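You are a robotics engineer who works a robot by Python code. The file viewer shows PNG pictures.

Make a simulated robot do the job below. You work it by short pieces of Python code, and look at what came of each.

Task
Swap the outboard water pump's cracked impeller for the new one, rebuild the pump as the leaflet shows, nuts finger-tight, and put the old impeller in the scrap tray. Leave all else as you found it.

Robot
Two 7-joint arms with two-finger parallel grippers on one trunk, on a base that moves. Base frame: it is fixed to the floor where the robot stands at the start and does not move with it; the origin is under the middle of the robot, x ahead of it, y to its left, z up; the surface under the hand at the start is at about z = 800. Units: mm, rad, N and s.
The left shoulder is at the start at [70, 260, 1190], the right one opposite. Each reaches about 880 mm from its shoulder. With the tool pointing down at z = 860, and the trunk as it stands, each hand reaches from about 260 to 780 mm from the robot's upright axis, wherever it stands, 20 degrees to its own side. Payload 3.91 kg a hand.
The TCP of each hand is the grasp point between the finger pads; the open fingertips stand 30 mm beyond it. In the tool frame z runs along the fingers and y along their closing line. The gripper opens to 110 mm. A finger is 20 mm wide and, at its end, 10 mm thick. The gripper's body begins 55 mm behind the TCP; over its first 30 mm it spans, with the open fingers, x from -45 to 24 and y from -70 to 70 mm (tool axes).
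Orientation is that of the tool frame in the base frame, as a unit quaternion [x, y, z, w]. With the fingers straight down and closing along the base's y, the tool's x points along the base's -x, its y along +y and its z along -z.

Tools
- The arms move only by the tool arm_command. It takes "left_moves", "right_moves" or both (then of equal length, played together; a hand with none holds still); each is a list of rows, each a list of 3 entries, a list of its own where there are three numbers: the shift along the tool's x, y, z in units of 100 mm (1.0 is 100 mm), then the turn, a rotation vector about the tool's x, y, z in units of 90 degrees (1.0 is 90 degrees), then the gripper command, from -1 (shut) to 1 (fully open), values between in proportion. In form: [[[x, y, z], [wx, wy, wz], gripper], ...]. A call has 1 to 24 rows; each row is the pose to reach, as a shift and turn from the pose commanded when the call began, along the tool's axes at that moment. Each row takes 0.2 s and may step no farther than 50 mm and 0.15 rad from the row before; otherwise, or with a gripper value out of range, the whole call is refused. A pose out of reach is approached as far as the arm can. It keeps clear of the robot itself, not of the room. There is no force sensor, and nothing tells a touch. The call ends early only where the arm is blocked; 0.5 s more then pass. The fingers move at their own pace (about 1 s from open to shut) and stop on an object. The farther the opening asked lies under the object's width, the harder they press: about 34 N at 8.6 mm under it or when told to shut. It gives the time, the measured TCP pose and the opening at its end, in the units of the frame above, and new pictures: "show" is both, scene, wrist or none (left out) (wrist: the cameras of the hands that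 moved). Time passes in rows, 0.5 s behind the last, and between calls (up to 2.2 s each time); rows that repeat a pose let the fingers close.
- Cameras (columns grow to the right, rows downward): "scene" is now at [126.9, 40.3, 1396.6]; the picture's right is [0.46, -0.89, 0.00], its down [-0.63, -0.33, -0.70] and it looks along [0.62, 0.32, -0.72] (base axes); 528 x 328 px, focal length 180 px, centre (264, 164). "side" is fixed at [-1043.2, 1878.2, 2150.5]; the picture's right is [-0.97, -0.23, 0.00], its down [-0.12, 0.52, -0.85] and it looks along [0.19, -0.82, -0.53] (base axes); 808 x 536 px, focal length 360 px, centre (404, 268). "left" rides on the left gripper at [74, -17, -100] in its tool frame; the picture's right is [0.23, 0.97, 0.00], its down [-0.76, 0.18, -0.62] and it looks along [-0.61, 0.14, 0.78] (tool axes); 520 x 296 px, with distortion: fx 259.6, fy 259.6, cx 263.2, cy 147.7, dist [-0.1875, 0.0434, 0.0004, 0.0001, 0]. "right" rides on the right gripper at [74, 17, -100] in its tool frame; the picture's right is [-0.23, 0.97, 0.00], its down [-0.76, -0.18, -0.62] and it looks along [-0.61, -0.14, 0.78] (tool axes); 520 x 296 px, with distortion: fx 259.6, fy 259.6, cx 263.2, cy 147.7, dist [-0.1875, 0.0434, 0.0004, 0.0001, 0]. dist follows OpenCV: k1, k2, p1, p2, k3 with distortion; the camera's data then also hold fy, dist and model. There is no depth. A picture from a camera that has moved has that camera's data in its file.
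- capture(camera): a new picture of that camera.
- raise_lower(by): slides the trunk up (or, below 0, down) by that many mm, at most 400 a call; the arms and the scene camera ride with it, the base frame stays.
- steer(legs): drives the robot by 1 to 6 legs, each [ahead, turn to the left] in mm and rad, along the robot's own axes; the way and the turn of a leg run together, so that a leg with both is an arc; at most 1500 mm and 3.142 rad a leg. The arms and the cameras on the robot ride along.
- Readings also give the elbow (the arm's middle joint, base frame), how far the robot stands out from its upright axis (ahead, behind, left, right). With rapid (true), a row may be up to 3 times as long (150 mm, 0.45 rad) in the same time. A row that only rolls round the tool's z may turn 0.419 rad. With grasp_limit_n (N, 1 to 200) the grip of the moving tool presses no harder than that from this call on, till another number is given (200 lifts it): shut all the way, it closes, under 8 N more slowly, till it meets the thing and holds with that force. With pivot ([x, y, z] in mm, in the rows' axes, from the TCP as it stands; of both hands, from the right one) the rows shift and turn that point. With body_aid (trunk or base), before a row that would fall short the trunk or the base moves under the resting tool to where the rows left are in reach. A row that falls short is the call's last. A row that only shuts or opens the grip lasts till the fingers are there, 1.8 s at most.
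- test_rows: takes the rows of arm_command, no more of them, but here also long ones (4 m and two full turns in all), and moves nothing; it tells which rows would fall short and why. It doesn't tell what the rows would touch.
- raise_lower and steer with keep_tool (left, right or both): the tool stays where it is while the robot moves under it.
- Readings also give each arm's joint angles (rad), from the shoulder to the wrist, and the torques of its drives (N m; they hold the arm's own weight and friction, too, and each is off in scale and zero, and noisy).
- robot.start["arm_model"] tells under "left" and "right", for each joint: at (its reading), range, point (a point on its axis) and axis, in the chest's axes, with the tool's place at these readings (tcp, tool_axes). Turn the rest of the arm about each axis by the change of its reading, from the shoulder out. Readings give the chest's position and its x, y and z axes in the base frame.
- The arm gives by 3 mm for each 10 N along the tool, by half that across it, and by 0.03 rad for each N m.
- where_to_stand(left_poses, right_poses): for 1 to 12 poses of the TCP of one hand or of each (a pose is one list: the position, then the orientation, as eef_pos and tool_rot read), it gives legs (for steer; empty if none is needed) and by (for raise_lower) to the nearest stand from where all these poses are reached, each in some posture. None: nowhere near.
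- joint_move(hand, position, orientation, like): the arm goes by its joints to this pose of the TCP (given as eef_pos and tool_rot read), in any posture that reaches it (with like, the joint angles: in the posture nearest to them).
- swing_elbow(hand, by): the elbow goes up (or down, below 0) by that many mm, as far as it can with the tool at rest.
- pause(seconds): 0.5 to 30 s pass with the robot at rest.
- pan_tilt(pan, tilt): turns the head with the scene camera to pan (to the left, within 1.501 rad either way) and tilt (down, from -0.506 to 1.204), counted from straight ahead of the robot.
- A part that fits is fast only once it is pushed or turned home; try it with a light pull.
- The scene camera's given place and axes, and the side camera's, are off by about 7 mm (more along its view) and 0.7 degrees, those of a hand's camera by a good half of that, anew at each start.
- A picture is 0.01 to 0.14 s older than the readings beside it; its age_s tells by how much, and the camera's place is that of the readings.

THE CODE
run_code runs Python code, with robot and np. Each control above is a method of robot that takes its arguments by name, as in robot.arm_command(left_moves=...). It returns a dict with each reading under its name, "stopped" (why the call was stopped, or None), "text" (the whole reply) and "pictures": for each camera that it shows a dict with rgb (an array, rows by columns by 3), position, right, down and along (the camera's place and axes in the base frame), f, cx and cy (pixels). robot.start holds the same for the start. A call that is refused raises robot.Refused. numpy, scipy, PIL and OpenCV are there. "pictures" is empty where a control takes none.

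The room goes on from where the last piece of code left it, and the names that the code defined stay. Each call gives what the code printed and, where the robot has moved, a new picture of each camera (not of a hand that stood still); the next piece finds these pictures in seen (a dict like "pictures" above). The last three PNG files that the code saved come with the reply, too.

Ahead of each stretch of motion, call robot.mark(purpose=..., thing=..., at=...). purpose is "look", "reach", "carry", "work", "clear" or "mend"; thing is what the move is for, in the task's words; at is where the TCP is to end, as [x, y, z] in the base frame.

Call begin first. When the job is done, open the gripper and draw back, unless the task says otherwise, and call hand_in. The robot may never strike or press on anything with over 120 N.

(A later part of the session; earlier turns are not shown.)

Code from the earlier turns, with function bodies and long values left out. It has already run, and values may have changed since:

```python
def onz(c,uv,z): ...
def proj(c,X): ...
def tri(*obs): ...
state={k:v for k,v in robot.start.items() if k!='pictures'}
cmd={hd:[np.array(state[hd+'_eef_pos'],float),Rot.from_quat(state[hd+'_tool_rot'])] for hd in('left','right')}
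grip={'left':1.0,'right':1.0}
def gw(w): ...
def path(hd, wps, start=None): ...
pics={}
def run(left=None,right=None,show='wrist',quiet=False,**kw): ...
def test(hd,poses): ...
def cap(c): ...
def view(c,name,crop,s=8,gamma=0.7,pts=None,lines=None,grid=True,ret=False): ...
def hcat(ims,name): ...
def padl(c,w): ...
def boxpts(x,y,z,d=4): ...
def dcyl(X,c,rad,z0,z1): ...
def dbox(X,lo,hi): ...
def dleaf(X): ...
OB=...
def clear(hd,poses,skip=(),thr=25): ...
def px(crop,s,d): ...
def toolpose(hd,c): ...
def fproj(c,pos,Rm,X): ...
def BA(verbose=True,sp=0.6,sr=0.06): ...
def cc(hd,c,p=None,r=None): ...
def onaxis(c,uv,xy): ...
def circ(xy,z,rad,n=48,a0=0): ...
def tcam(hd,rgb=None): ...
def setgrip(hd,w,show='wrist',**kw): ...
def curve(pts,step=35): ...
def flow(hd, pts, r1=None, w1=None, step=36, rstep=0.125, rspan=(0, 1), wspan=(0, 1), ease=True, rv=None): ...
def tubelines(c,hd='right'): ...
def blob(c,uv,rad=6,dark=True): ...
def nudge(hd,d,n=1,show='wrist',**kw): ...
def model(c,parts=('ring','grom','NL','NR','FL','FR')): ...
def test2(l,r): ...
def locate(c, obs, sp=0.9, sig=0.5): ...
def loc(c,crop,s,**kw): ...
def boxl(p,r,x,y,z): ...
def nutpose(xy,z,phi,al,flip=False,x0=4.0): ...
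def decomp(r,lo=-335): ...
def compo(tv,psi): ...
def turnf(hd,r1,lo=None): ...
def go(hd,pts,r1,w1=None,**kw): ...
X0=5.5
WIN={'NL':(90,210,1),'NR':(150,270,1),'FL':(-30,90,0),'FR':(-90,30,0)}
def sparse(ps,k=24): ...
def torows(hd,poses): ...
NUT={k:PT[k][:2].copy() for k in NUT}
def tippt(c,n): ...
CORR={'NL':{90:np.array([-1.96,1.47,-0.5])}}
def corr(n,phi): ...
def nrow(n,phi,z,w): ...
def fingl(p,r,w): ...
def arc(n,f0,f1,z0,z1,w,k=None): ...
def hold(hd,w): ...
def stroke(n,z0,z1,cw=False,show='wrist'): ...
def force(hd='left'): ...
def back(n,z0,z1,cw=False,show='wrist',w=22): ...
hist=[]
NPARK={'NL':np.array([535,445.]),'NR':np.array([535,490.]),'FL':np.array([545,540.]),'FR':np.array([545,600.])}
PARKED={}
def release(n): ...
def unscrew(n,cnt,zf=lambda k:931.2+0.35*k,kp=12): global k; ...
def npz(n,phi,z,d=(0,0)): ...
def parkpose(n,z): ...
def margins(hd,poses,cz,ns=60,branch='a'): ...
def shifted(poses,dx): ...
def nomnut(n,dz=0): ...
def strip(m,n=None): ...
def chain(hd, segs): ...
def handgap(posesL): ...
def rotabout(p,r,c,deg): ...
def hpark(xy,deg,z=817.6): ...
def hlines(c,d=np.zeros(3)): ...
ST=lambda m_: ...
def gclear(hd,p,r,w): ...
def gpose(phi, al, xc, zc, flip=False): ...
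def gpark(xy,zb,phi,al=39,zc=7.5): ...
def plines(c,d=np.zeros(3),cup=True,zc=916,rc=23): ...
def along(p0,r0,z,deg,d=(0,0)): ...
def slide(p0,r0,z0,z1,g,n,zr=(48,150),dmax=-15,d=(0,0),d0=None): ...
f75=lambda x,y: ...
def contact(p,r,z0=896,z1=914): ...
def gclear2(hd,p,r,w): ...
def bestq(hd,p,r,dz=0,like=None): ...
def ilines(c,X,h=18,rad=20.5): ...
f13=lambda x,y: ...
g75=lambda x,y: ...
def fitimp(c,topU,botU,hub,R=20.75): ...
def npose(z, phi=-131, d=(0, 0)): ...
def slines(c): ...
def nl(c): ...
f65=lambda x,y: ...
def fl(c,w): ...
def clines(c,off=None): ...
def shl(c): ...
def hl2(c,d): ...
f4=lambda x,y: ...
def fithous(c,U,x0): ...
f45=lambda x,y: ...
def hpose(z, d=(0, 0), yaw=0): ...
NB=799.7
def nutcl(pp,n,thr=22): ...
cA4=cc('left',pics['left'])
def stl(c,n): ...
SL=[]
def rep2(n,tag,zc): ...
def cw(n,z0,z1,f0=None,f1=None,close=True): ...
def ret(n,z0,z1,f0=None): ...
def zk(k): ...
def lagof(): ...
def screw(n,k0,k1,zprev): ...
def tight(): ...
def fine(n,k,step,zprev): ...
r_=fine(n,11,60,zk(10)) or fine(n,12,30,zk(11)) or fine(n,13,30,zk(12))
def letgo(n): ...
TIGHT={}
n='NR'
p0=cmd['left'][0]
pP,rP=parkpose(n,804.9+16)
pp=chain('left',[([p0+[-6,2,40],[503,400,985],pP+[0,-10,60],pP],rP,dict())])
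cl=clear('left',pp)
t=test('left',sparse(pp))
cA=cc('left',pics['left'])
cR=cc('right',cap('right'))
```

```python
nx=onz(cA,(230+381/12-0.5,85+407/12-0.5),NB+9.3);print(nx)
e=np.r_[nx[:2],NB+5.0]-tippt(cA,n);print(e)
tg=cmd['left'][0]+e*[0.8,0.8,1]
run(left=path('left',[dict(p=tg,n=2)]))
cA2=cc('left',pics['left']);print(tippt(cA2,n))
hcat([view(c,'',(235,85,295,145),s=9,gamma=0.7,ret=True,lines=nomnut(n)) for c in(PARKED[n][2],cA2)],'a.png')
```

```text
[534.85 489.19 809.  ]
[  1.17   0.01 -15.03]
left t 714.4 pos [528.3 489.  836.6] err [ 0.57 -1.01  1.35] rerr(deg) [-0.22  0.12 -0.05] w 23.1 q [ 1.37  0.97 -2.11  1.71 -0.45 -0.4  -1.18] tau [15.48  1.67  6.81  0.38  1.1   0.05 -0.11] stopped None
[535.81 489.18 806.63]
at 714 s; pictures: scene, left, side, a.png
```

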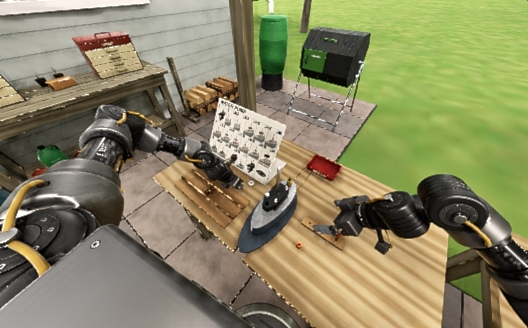

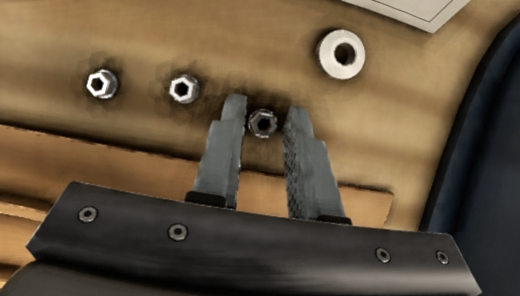

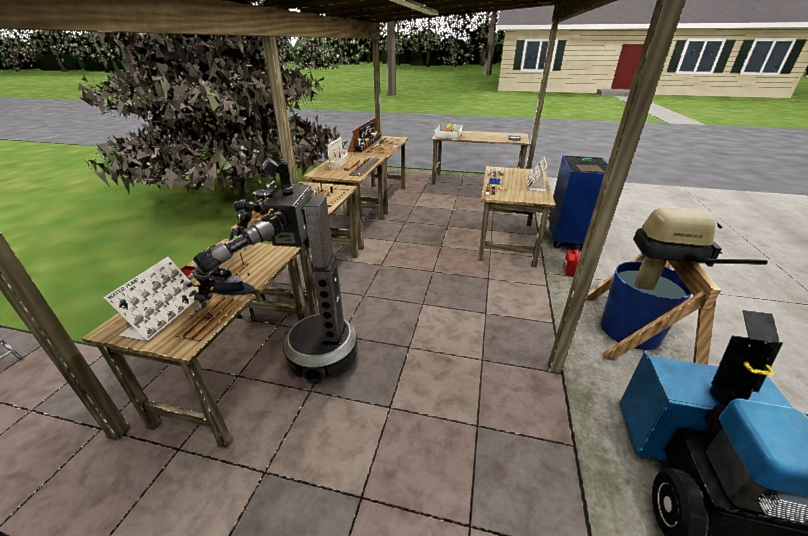

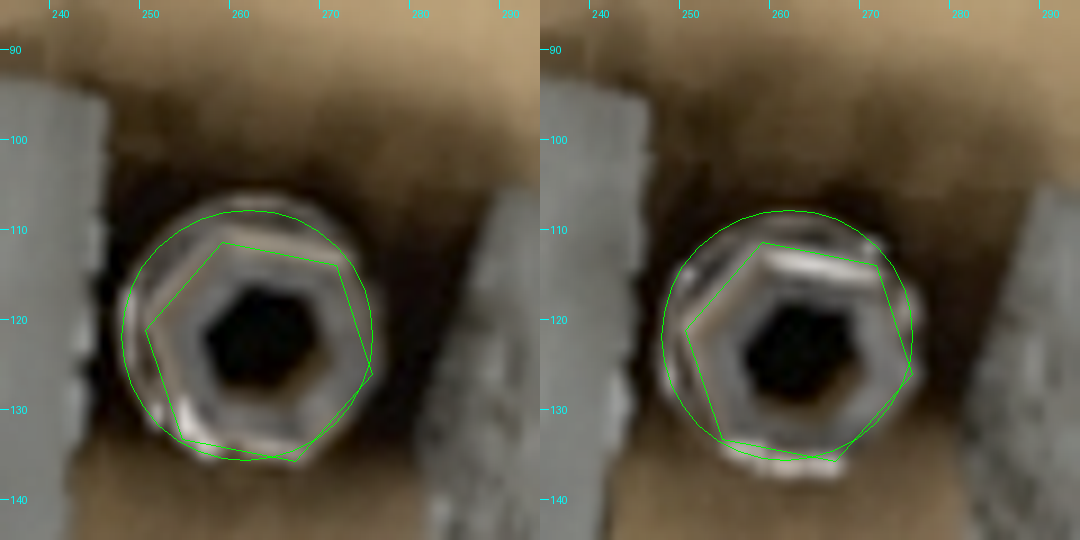

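```python
tg=cmd['left'][0]+[-0.7,0,-1.7]
run(left=[(tg,cmd['left'][1],gw(23)),(tg,cmd['left'][1],-1.0)],grasp_limit_n=200)
cA3=cc('left',cap('left'));print(tippt(cA3,n))
assert 11.5<state['left_grip_width']<12.8
OB.pop('pNR',None)
pS,rS=npz(n,WIN[n][1],949.5);p0=cmd['left'][0]
pp=chain('left',[([p0+[-4,0,70],[475,380,995],[478,275,1003],pS+[-3,0,12],pS],rS,dict(rspan=(0.2,0.95)))])
cl=nutcl(pp[1:],n);t=test('left',sparse(pp));print(len(pp),t,cl)
assert 'every row' in t and min([v[0] for v in cl.values()]+[99])>5
robot.mark(purpose='carry',thing='nut',at=[float(v) for v in npz(n,WIN[n][1],936)[0]])
run(left=pp)
cA4=cc('left',pics['left']);print(tippt(cA4,n),NUT[n])
cR=cc('right',cap('right'))
hcat([view(cA3,'',(235,85,295,145),s=9,gamma=0.7,ret=True,lines=nomnut(n)),view(cR,'',(298,105,343,150),s=12,gamma=0.7,ret=True,lines=stl(cR,n)+[proj(cR,circ(NUT[n],tippt(cA4,n)[2]-5,8.3))])],'b.png')
view(cA4,'a.png',(150,0,340,150),s=5.5,gamma=0.6,lines=stl(cA4,n))
```

```text
left t 715.1 pos [526.7 490.1 832.8] err [-0.33  0.09 -0.75] rerr(deg) [-0.22  0.12 -0.05] w 11.9 q [ 1.36  0.97 -2.11  1.71 -0.44 -0.41 -1.19] tau [15.2   2.57  6.93  0.59  1.05  0.13 -0.05] stopped None
[534.96 489.95 803.37]
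15 every row is in reach {('body', 'shaft'): (-4.0, 10), ('fing', 'shaft'): (14.0, 13), ('fing', 'hous'): (21.5, 13)}
Traceback (most recent call last):
  File "code173", line 10, in <module>
    assert 'every row' in t and min([v[0] for v in cl.values()]+[99])>5
           ^^^^^^^^^^^^^^^^^^^^^^^^^^^^^^^^^^^^^^^^^^^^^^^^^^^^^^^^^^^^
AssertionError
at 715 s; pictures: scene, left, side
```

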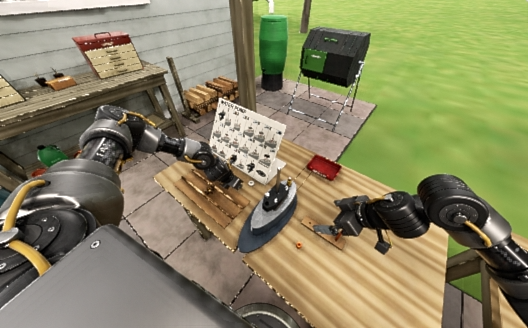

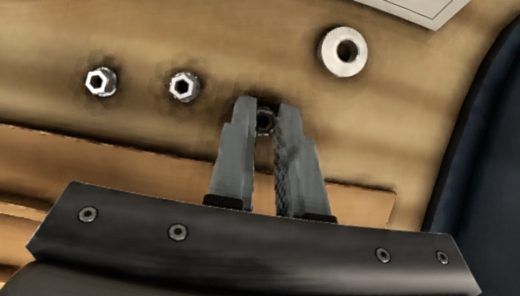

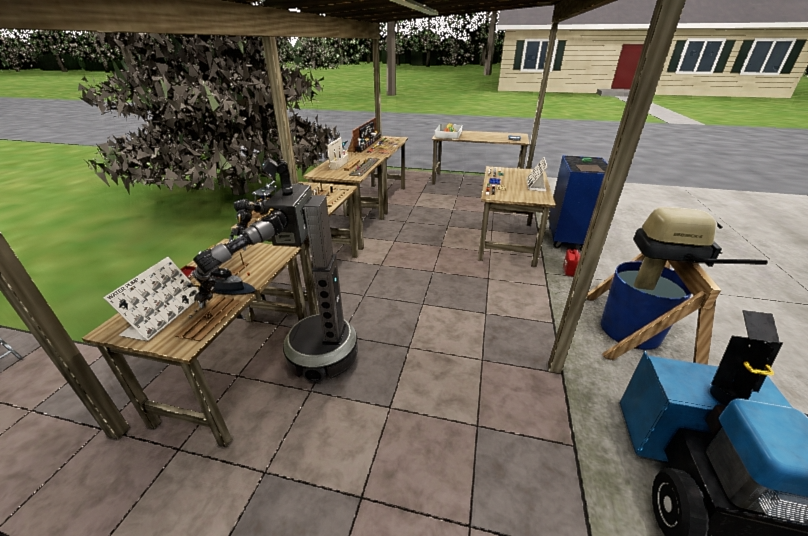

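```python
pm,rm=nutpose(NUT[n]+[-16,-2],966,195,26,1,X0)
pp=chain('left',[([p0+[-4,0,70],[475,380,995],pm],rm,dict(rspan=(0.5,1)))])
pp+=[npz(n,f,z,d)+(-1.0,) for f,z,d in zip(np.linspace(195,270,10)[1:],np.linspace(966,949.5,10)[1:],np.outer(np.linspace(1,0,10)[1:]**2,[-16,-2]))]
cl=nutcl(pp[1:],n);t=test('left',sparse(pp));print(len(pp),t,cl)
assert 'every row' in t and min([v[0] for v in cl.values()]+[99])>5
robot.mark(purpose='carry',thing='nut',at=[float(v) for v in npz(n,WIN[n][1],936)[0]])
run(left=pp)
cA4=cc('left',pics['left']);print(tippt(cA4,n),NUT[n])
cR=cc('right',cap('right'))
hcat([view(cA3,'',(235,85,295,145),s=9,gamma=0.7,ret=True,lines=nomnut(n)),view(cR,'',(298,105,343,150),s=12,gamma=0.7,ret=True,lines=stl(cR,n)+[proj(cR,circ(NUT[n],tippt(cA4,n)[2]-5,8.3))])],'b.png')
view(cA4,'a.png',(220,20,410,170),s=5.5,gamma=0.6,lines=stl(cA4,n))
```

```text
20 every row is in reach {('fing', 'shaft'): (13.3, 17), ('fing', 'hous'): (21.5, 18)}
left t 719.6 pos [512.  251.7 979.4] err [1.7  0.47 0.53] rerr(deg) [-0.09 -0.24 -0.05] w 11.9 q [ 1.84 -0.02 -2.26  1.85 -1.29  0.1   1.58] tau [19.42  0.35  5.25 -1.6  -0.91  0.38 -0.09] stopped None
[512.01 259.31 949.8 ] [510.3  259.44]
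at 720 s; pictures: scene, left, side, b.png, a.png
```

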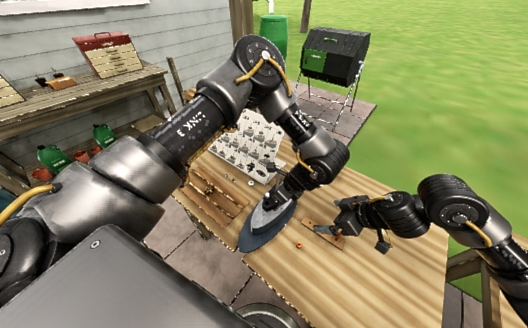

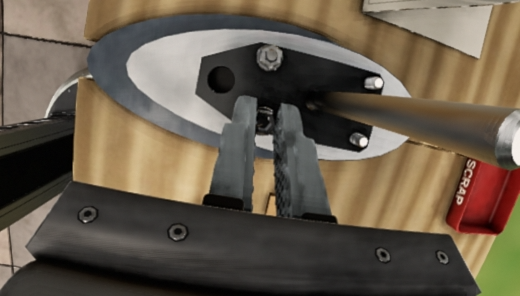

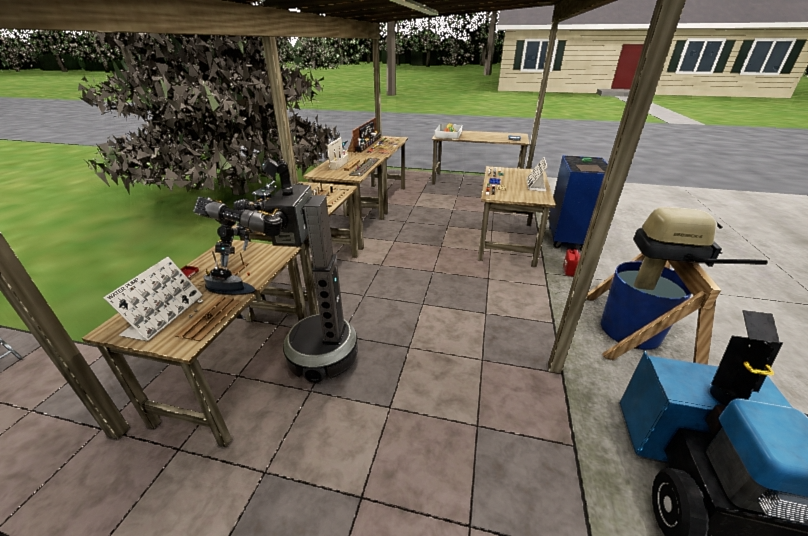

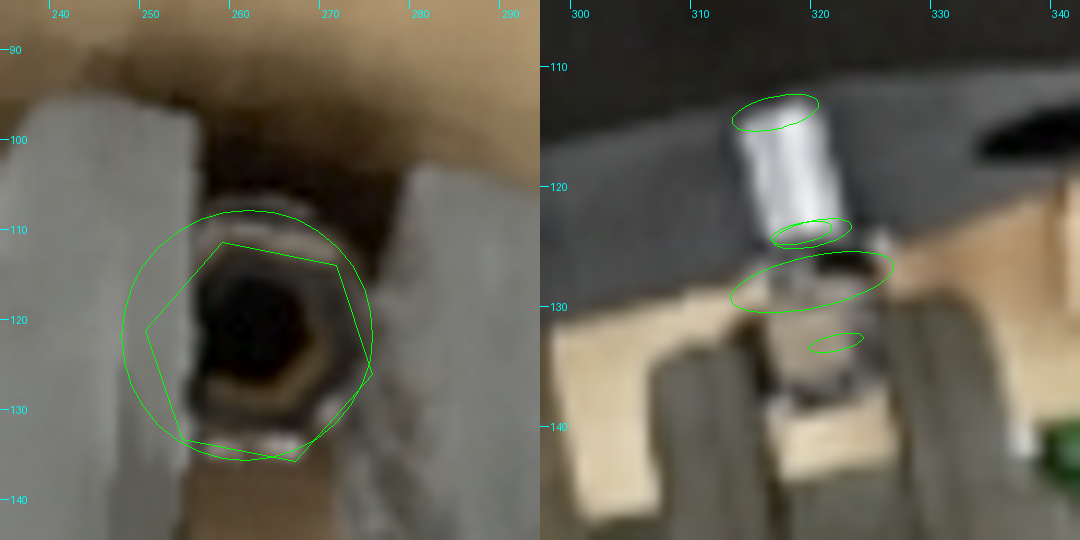

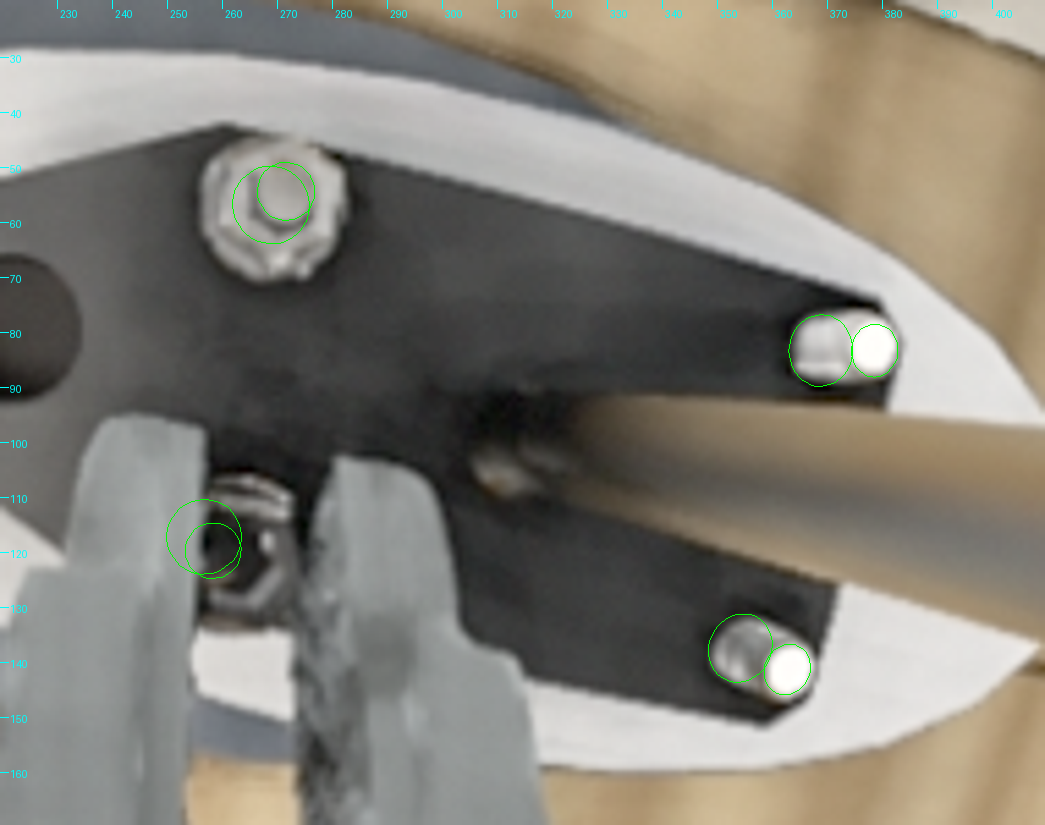

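```python
CORR['NR']={150:np.array([0.0,0.2,0.0]),270:np.array([-1.2,-0.5,0.0])}
run(left=[nrow(n,270,z,0) for z in(947,945.5,944,942)],show='none',quiet=True)
e=np.array(state['left_eef_pos'])-cmd['left'][0];print(e,state['left_joint torques'])
assert e[2]<2.2
run(left=[nrow(n,270,z,0) for z in(939.5,937,935.3)])
cA6=cc('left',pics['left']);print(tippt(cA6,n))
cR=cc('right',cap('right'))
hcat([view(cA6,'',(235,85,295,145),s=9,gamma=0.6,ret=True,lines=nomnut(n)),view(cR,'',(298,105,343,150),s=12,gamma=0.7,ret=True,lines=[proj(cR,circ(NUT[n],931.1,8.3))])],'a.png')
```

```text
[ 0.6  -1.23 -0.67] [19.23, 1.15, 4.87, -0.92, -0.79, 0.45, -0.05]
left t 721.7 pos [511.  249.9 964.6] err [ 1.9  -0.83 -0.07] rerr(deg) [-0.01 -0.28 -0.23] w 11.9 q [ 1.81 -0.02 -2.27  1.84 -1.29  0.07  1.59] tau [18.35  0.82  3.7  -1.03 -1.26  0.63 -0.11] stopped None
[510.23 257.01 935.26]
at 722 s; pictures: scene, left, side, a.png
```

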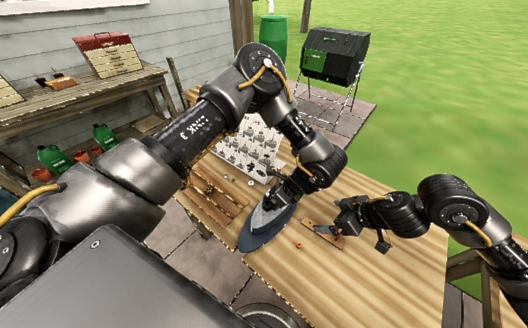

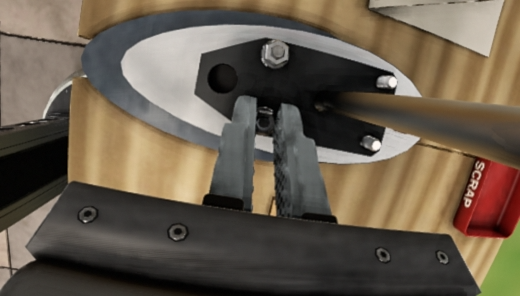

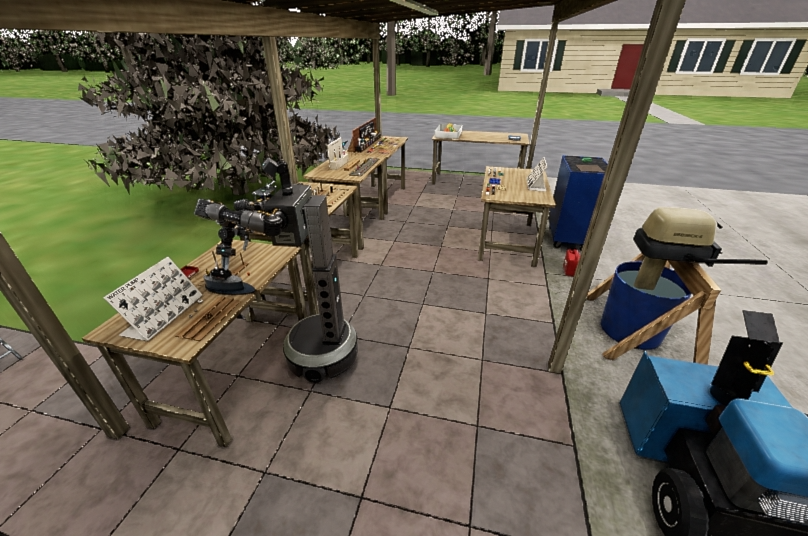

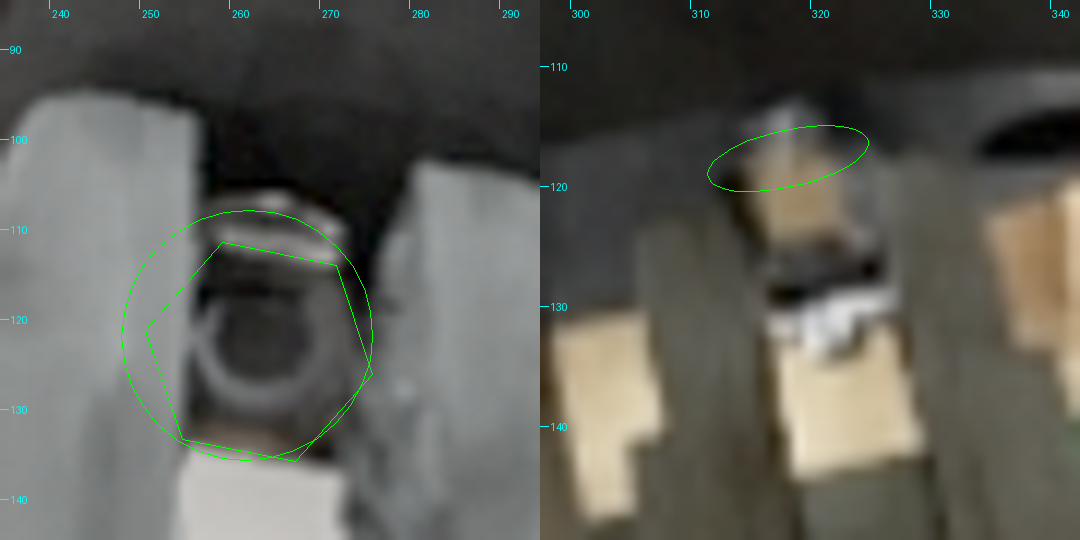

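```python
CORR['NR']={150:np.array([0.0,0.2,0.0]),270:np.array([-0.7,0.0,0.2])}
robot.mark(purpose='work',thing='nut',at=[float(v) for v in npz(n,WIN[n][0],931.3)[0]])
def start(n):
    cw(n,935.0,934.3,close=False);ret(n,935.0,935.6);cw(n,935.2,934.4)
    z0=tippt(SL[-1],n)[2]
    run(left=[nrow(n,WIN[n][0],935.2+3.3,0)]*2,quiet=True);rep2(n,'pull',938.5)
    return tippt(SL[-1],n)[2]-z0
d=start(n);print('rose',d)
assert d<1.8 and 11.5<state['left_grip_width']<12.9
print(screw(n,3,11,937))
hcat([view(h_[0],'',(240,95,290,145),s=2.3,gamma=0.6,ret=True,grid=False) for h_ in hist[-9:]],'a.png')
hcat([view(h_[1],'',(306,106,334,139),s=4.1,gamma=0.7,ret=True,grid=False) for h_ in hist[-9:]],'b.png')
```

```text
cw z 935.9 dz 1.6 xy [-1.5  0. ] w 11.9 lag -0.08 [14.53 -1.6   5.3   0.9   0.34  0.4  -0.14] None
cw z 934.1 dz -0.3 xy [-0.1 -0.7] w 12.0 lag -0.14 [18.31 -0.42  7.12 -0.42  0.58 -0.48 -0.1 ] None
pull z 934.6 dz -3.9 xy [-0.   0.2] w 12.0 lag -0.14 [21.7  -0.44  9.21 -0.01  0.75 -0.73 -0.01] None
rose 0.5092937136578257
3 cw z 936.0 dz 1.4 xy [-1.3 -0.6] w 12.0 lag 0.03 [17.22 -0.49  6.18 -0.2   0.31 -0.19 -0.05] None
4 cw z 935.3 dz 1.1 xy [-0.2  0.4] w 12.0 lag -0.21 [17.61 -0.21  6.8  -0.34  0.48 -0.39 -0.16] None
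5 cw z 935.6 dz 1.8 xy [-0.2 -0.5] w 12.0 lag 0.1 [16.28 -1.35  5.5   0.94  0.34  0.52 -0.04] None
6 cw z 935.5 dz 2.2 xy [-0.3 -0.6] w 12.1 lag -0.29 [16.05 -1.11  6.65  0.1   0.81 -0.14 -0.14] None
7 cw z 933.1 dz 0.2 xy [-0.7 -0.2] w 12.2 lag -0.12 [19.45  0.09  7.67 -0.55  0.66 -0.78 -0.14] None
8 cw z 934.0 dz 1.4 xy [ 0.  -0.4] w 12.2 lag -0.18 [15.6  -0.58  5.76  0.21  0.38 -0.02 -0.13] None
9 cw z 931.7 dz -0.4 xy [-0.9 -0.1] w 12.3 lag 0.04 [18.5  -0.5   7.25  0.54  1.   -0.37 -0.1 ] None
10 cw z 931.6 dz -0.1 xy [-0.4 -0.3] w 12.3 lag -0.23 [18.59  0.65  7.67 -0.74  0.72 -0.54 -0.15] None
11 cw z 932.3 dz 1.0 xy [ 0.3 -0.9] w 12.0 lag -0.24 [15.96 -0.15  5.76  1.02  0.16  0.26 -0.14] None
('ok', 11)
at 802 s; pictures: scene, left, side, a.png, b.png
```

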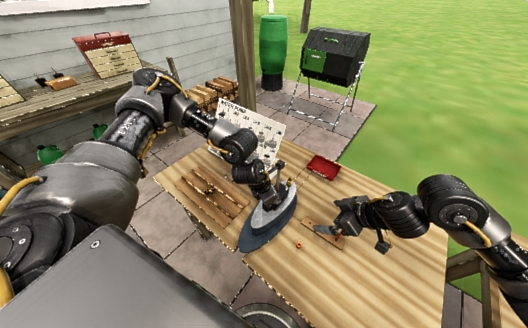

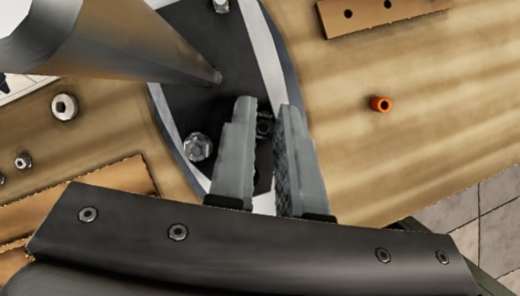

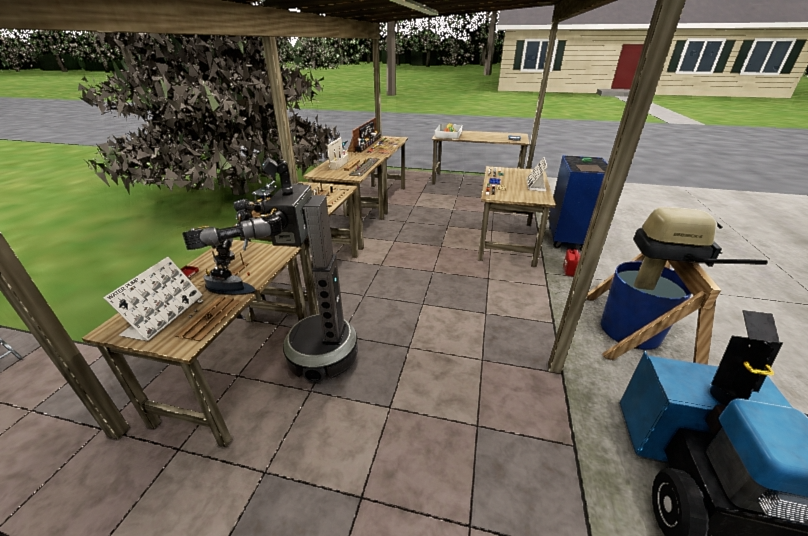

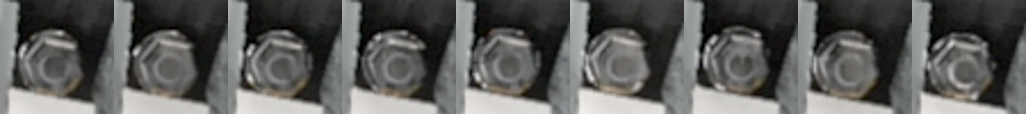

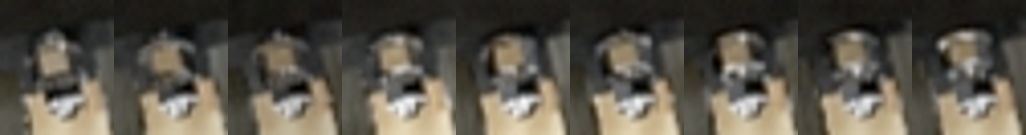

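```python
def tight(): return state['left_grip_width']>12.75 or lagof()>0.5 or state['left_joint torques'][6]<-0.28
r_=fine(n,12,60,zk(11)) or fine(n,13,30,zk(12)) or fine(n,14,30,931.2);print(r_)
hcat([view(c,'',(240,95,290,145),s=5,gamma=0.6,ret=True,grid=False,lines=nomnut(n)) for c in SL[-4:]],'a.png')
```

```text
12 210 cw z 933.2 dz 1.9 xy [-0.4 -1. ] w 12.2 lag 0.06 [16.32 -0.69  5.23 -0.16  0.43 -0.03 -0.11] None
12 150 cw z 933.5 dz 2.6 xy [-0.8  0.1] w 12.2 lag 0.03 [15.37 -1.33  5.75  1.05  0.4   0.35 -0.14] None
13 240 cw z 930.8 dz -0.4 xy [-0.2  0.1] w 12.5 lag 0.51 [19.   -0.31  4.51 -0.81 -1.47  0.31 -0.35] None
('tight?', 13, np.int64(240))
at 815 s; pictures: scene, left, side, a.png
```

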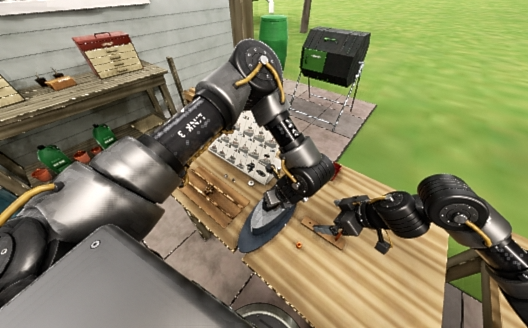

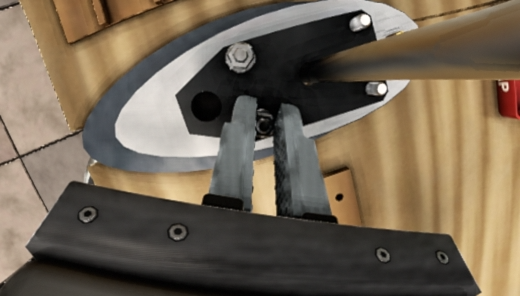

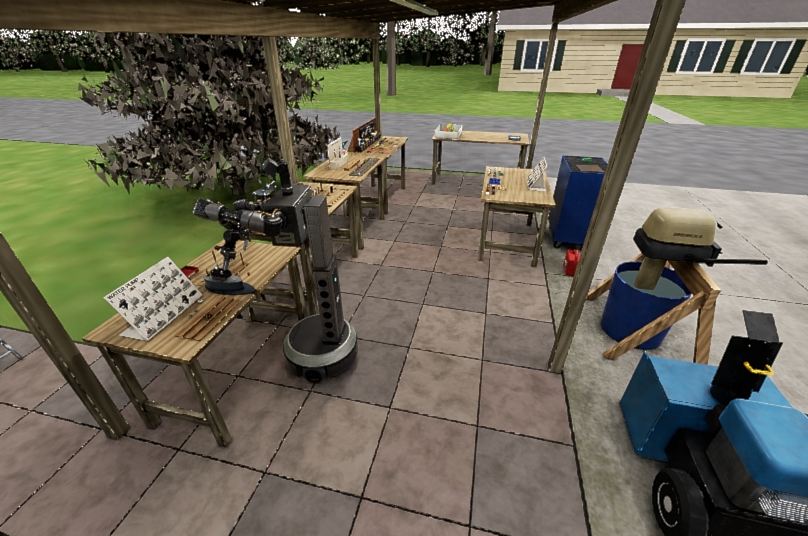

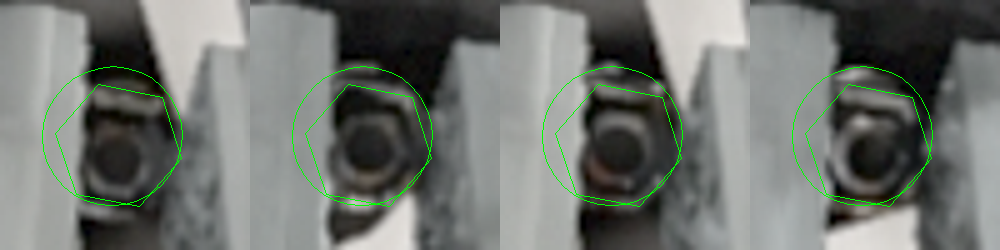

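```python
cw(n,931.0,931.0,240,235,close=False)
hcat([view(c,'',(240,95,290,145),s=10,gamma=0.6,ret=True,grid=False,lines=nomnut(n)) for c in SL[-2:]],'a.png')
m_='FL';p0=cmd['left'][0];pP,rP=parkpose(m_,804.9+16)
pm,rm=nutpose(NUT[n]+[-22,0],972,200,26,1,X0)
sv=grip['left'];grip['left']=gw(23)
pp=chain('left',[([p0+[-4,-3,26],pm],rm,dict(rspan=(0.4,1))),([[475,380,1000],[520,520,960],pP+[0,0,50],pP],rP,dict(rspan=(0.12,0.85)))])
grip['left']=sv
cl=clear('left',pp);t=test('left',sparse(pp));print(len(pp),t,cl)
print([ (p.round(0).tolist(),np.round(r.apply([0,0,1]),2).tolist(),np.round(r.apply([1,0,0]),2).tolist()) for p,r,g in pp[::4]])
```

```text
cw z 931.6 dz 0.6 xy [0.6 0.7] w 12.8 lag 0.4 [18.67  0.67  4.01 -0.07 -0.98  0.46 -0.32] None
21 every row is in reach {('fing', 'shaft'): (19.7, 0), ('fing', 'hous'): (18.7, 0), ('fing', 'sNL'): (22.7, 0), ('fing', 'sNR'): (9.6, 0), ('fing', 'nNL'): (21.8, 0), ('fing', 'table'): (19.8, 20), ('fing', 'board'): (20.5, 20), ('fing', 'pFL'): (10.4, 20)}
[([502.0, 251.0, 976.0], [0.25, 0.36, -0.9], [0.52, 0.74, 0.44]), ([486.0, 255.0, 998.0], [0.38, 0.19, -0.9], [0.8, 0.42, 0.43]), ([478.0, 331.0, 1000.0], [0.38, 0.09, -0.92], [0.82, 0.43, 0.38]), ([492.0, 433.0, 985.0], [0.22, -0.14, -0.96], [0.6, 0.8, 0.02]), ([526.0, 524.0, 945.0], [0.07, -0.38, -0.92], [0.21, 0.91, -0.36]), ([545.0, 549.0, 850.0], [0.0, -0.47, -0.88], [-0.0, 0.88, -0.47])]
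at 816 s; pictures: scene, left, side, a.png
```

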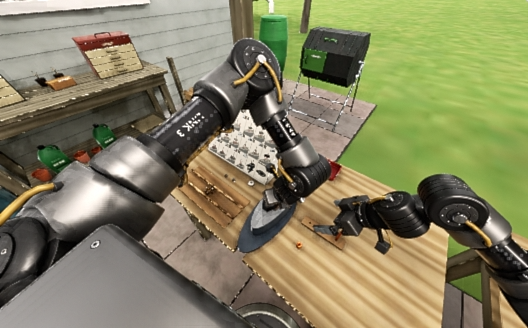

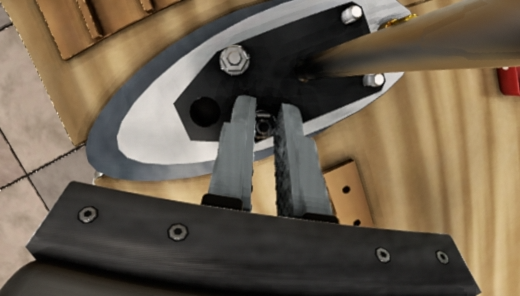

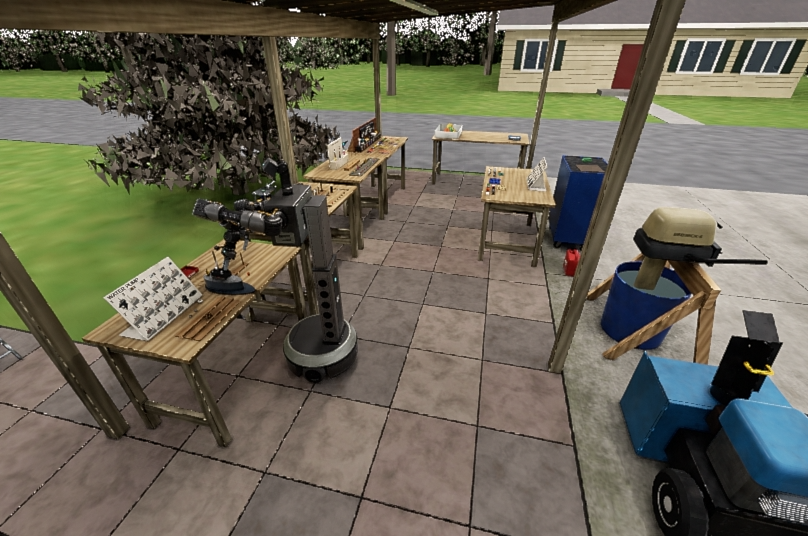

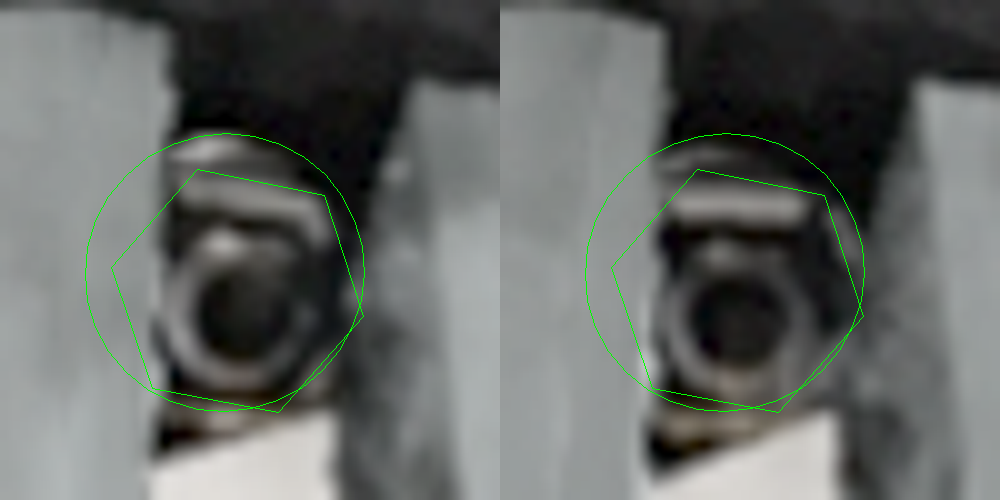

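```python
letgo('NR');n='FL'
robot.mark(purpose='reach',thing='nut',at=[float(v) for v in parkpose(n,804.9)[0]])
run(left=pp)
cA=cc('left',pics['left']);print(tippt(cA,n))
view(cA,'a.png',(235,60,305,130),s=12,gamma=0.7,lines=[proj(cA,circ(NPARK[n],801.3,8.3)),proj(cA,circ(NPARK[n],809,7,6,0))])
cR=cc('right',cap('right'));view(cR,'b.png',(295,100,345,145),s=16,gamma=0.7,lines=model(cR,('NL','NR'))[1:])
```

```text
left t 821.1 pos [544.9 550.5 850.4] err [-0.1   1.27  0.43] rerr(deg) [ 0.16  0.31 -0.08] w 22.8 q [ 1.37  0.7  -2.17  0.8  -0.85  0.84  0.12] tau [20.76  2.78  4.64 -2.77  0.39  0.71 -0.04] stopped None
[544.25 540.14 821.45]
at 821 s; pictures: scene, left, side, a.png, b.png
```

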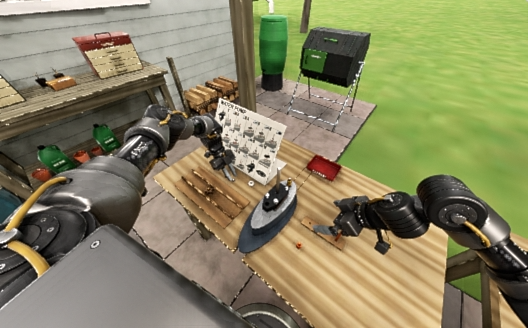

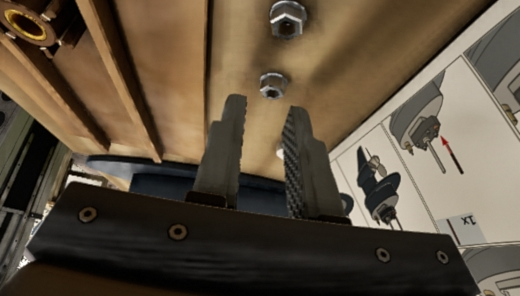

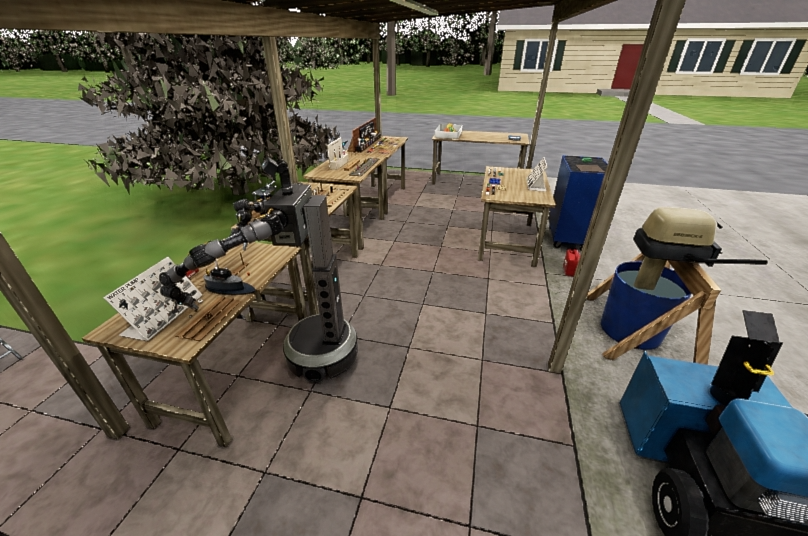

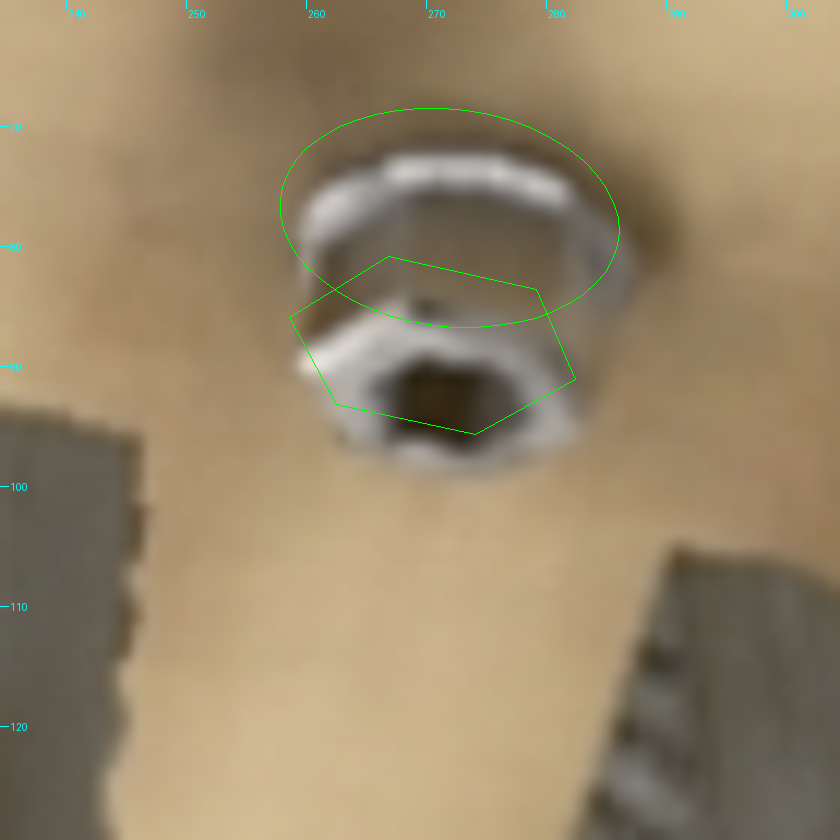

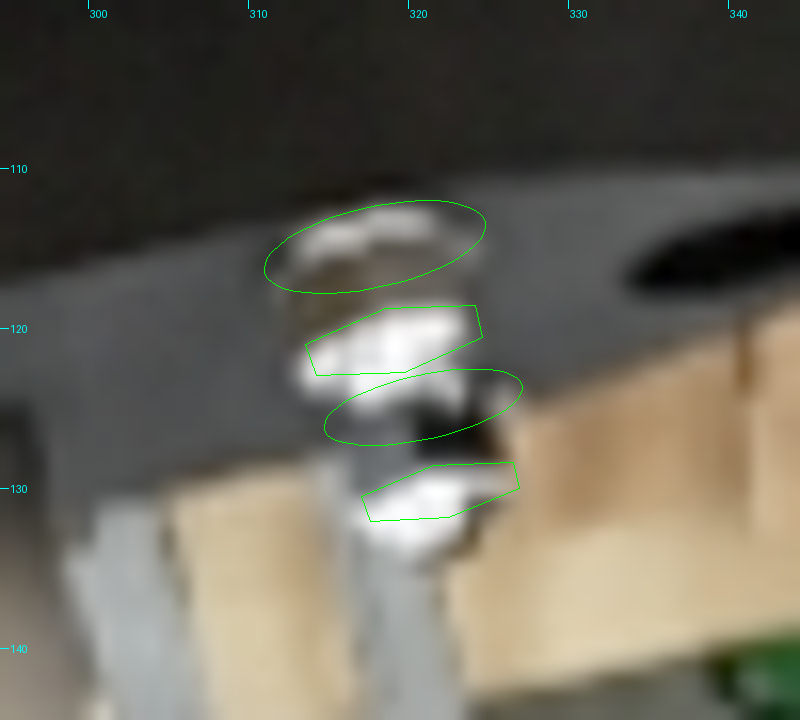

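```python
uFL=blob(cA2,(183,89),4);uFR=blob(cA2,(100,84),4);print(uFL,uFR)
tFL=tri((cA,(235+447/12-0.5,60+397/12-0.5)),(cA2,uFL));print(tFL)
vFR=blob(cA,(286,27),4);tFR=tri((cA,vFR),(cA2,uFR));print(vFR,tFR)
print(onz(cA2,uFL,809.5),onz(cA2,uFR,809.5))
print('parked',onaxis(PARKED['FL'][2],(235+(672-560)/4-0.5,70+197/4-0.5),tFL[0][:2]),tippt(PARKED['FL'][2],'FL'),onaxis(PARKED['FR'][2],(235+(961-840)/4-0.5,70+172/4-0.5),tFR[0][:2]),tippt(PARKED['FR'][2],'FR'))
hcat([view(cA2,'',(80,60,205,110),s=5,gamma=0.8,ret=True,pts=[uFL,uFR]),view(cA,'',(260,0,310,50),s=5,gamma=0.8,ret=True,pts=[vFR])],'a.png')
```

```text
(np.float64(182.6207858637526), np.float64(88.74052545919554)) (np.float64(98.82055805003206), np.float64(84.05516356638871))
(array([546.45, 536.17, 808.81]), [0.08, 0.08])
(np.float64(285.29503464203236), np.float64(26.096420323325635)) (array([541.22, 584.43, 808.04]), [0.05, 0.05])
[546.4  536.02 809.5 ] [541.29 583.65 809.5 ]
parked (array([545.86, 536.1 , 809.33]), np.float64(0.5925439063791796)) [547.12 539.05 802.78] (array([541.54, 584.95, 810.18]), np.float64(0.612651802576942)) [542.21 585.57 805.94]
at 821 s; pictures: a.png
```

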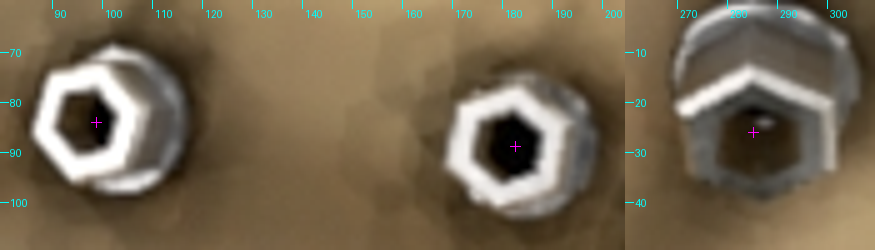

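```python
NPARK['FL']=np.array([546.4,536.2]);NPARK['FR']=np.array([541.3,584.4])
e=np.r_[NPARK[n],NB+5.2]-tippt(cA,n);print(e)
tg=cmd['left'][0]+e*[0.85,0.9,1]
run(left=path('left',[dict(p=tg+[0,0,7],n=1),dict(p=tg,n=1)]))
cA2=cc('left',pics['left']);print(tippt(cA2,n))
view(cA2,'a.png',(235,75,295,135),s=12,gamma=0.7,lines=nomnut(n))
```

```text
[  2.15  -3.94 -16.55]
left t 821.9 pos [547.1 546.1 834.4] err [0.27 0.42 0.98] rerr(deg) [ 0.16  0.31 -0.08] w 22.8 q [ 1.35  0.68 -2.21  0.77 -0.78  0.87  0.17] tau [20.64  2.65  4.3  -3.35  0.42  0.63 -0.09] stopped None
[546.93 536.4  805.15]
at 822 s; pictures: scene, left, side, a.png
```

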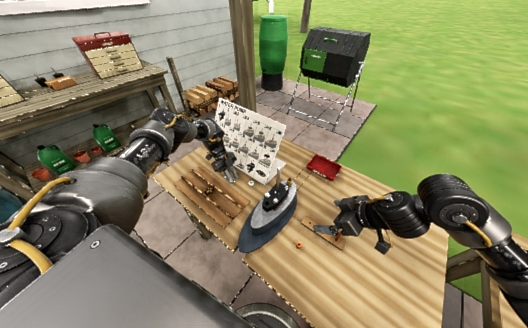

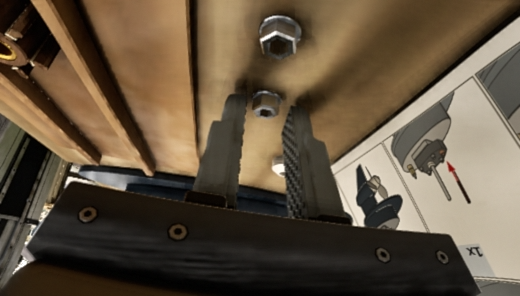

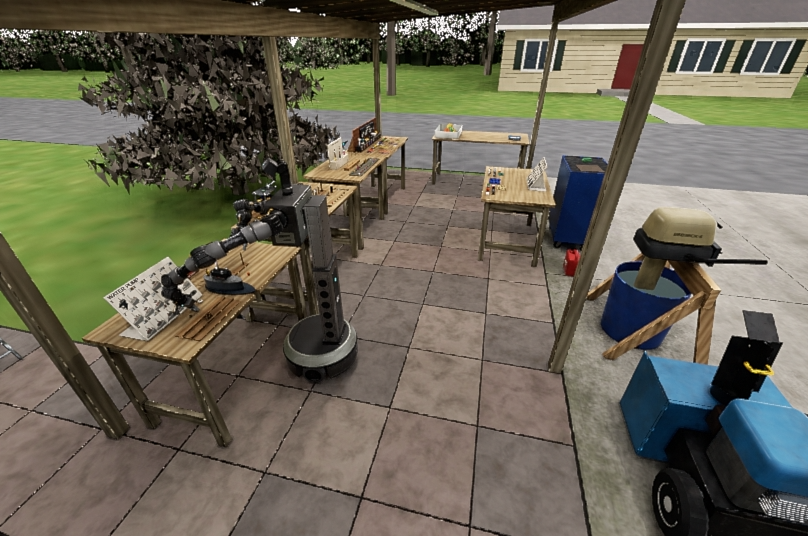

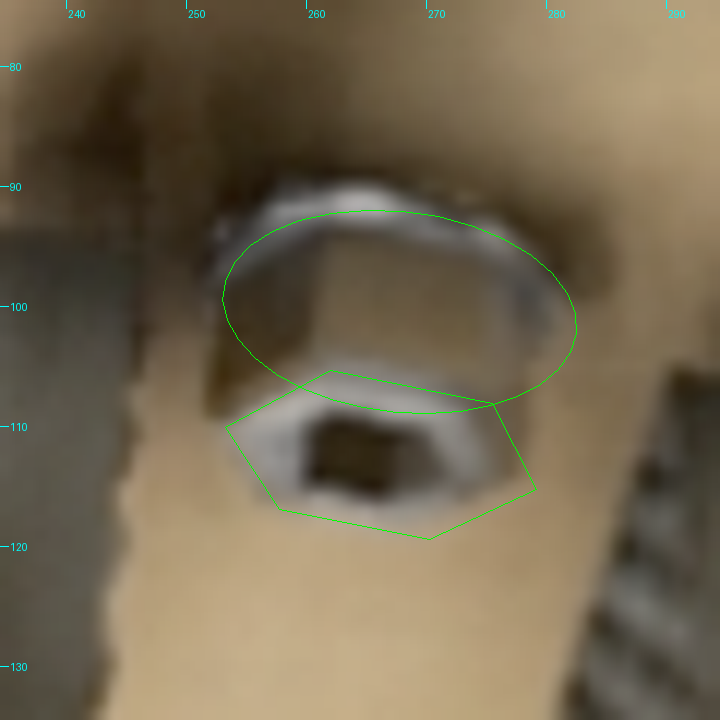

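```python
tg=cmd['left'][0]+[-0.4,0,-0.3]
run(left=[(tg,cmd['left'][1],-1.0)],grasp_limit_n=200)
cA3=cc('left',cap('left'));print(tippt(cA3,n))
assert 11.5<state['left_grip_width']<12.8
OB.pop('pFL',None)
pS,rS=npz(n,WIN[n][1],949.5);p0=cmd['left'][0]
pp=chain('left',[([p0+[0,0,70],[565,390,1000],pS+[0,8,14],pS+[0,0.3,0]],rS,dict())])
cl=nutcl(pp[1:],n,30);t=test('left',sparse(pp));print(len(pp),t,cl)
assert 'every row' in t and min([v[0] for v in cl.values()]+[99])>5
robot.mark(purpose='carry',thing='nut',at=[float(v) for v in npz(n,WIN[n][1],936)[0]])
run(left=pp)
cA4=cc('left',pics['left']);print(tippt(cA4,n),NUT[n])
cR=cc('right',cap('right'))
hcat([view(cA4,'',(235,55,305,125),s=8,gamma=0.7,ret=True,lines=nomnut(n)+stl(cA4,n)),view(cR,'',(250,120,295,165),s=12.4,gamma=0.7,ret=True,lines=stl(cR,n)+[proj(cR,circ(NUT[n],tippt(cA4,n)[2]-5,8.3))])],'b.png')
view(cA4,'a.png',(160,40,330,170),s=6,gamma=0.6,lines=stl(cA4,n))
```

```text
left t 822.4 pos [547.1 546.4 834.2] err [0.67 0.72 1.08] rerr(deg) [ 0.16  0.31 -0.08] w 12.0 q [ 1.35  0.68 -2.21  0.76 -0.78  0.87  0.17] tau [20.59  2.2   4.43 -3.34  0.31  0.68 -0.07] stopped None
[546.94 536.71 804.94]
11 every row is in reach {('fing', 'shaft'): (14.5, 9), ('body', 'shaft'): (9.0, 9), ('fing', 'hous'): (21.4, 9), ('fing', 'sFR'): (28.4, 9)}
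left t 825.1 pos [582.5 308.5 978.5] err [ 0.4   0.6  -0.07] rerr(deg) [-0.07 -0.04  0.18] w 12.0 q [ 1.59  0.66 -1.88  1.56 -0.94  0.38  0.8 ] tau [20.76 -0.95  8.12 -0.64  1.04  0.68 -0.11] stopped None
[581.99 298.23 949.48] [582.1  298.37]
at 825 s; pictures: scene, left, side, b.png, a.png
```

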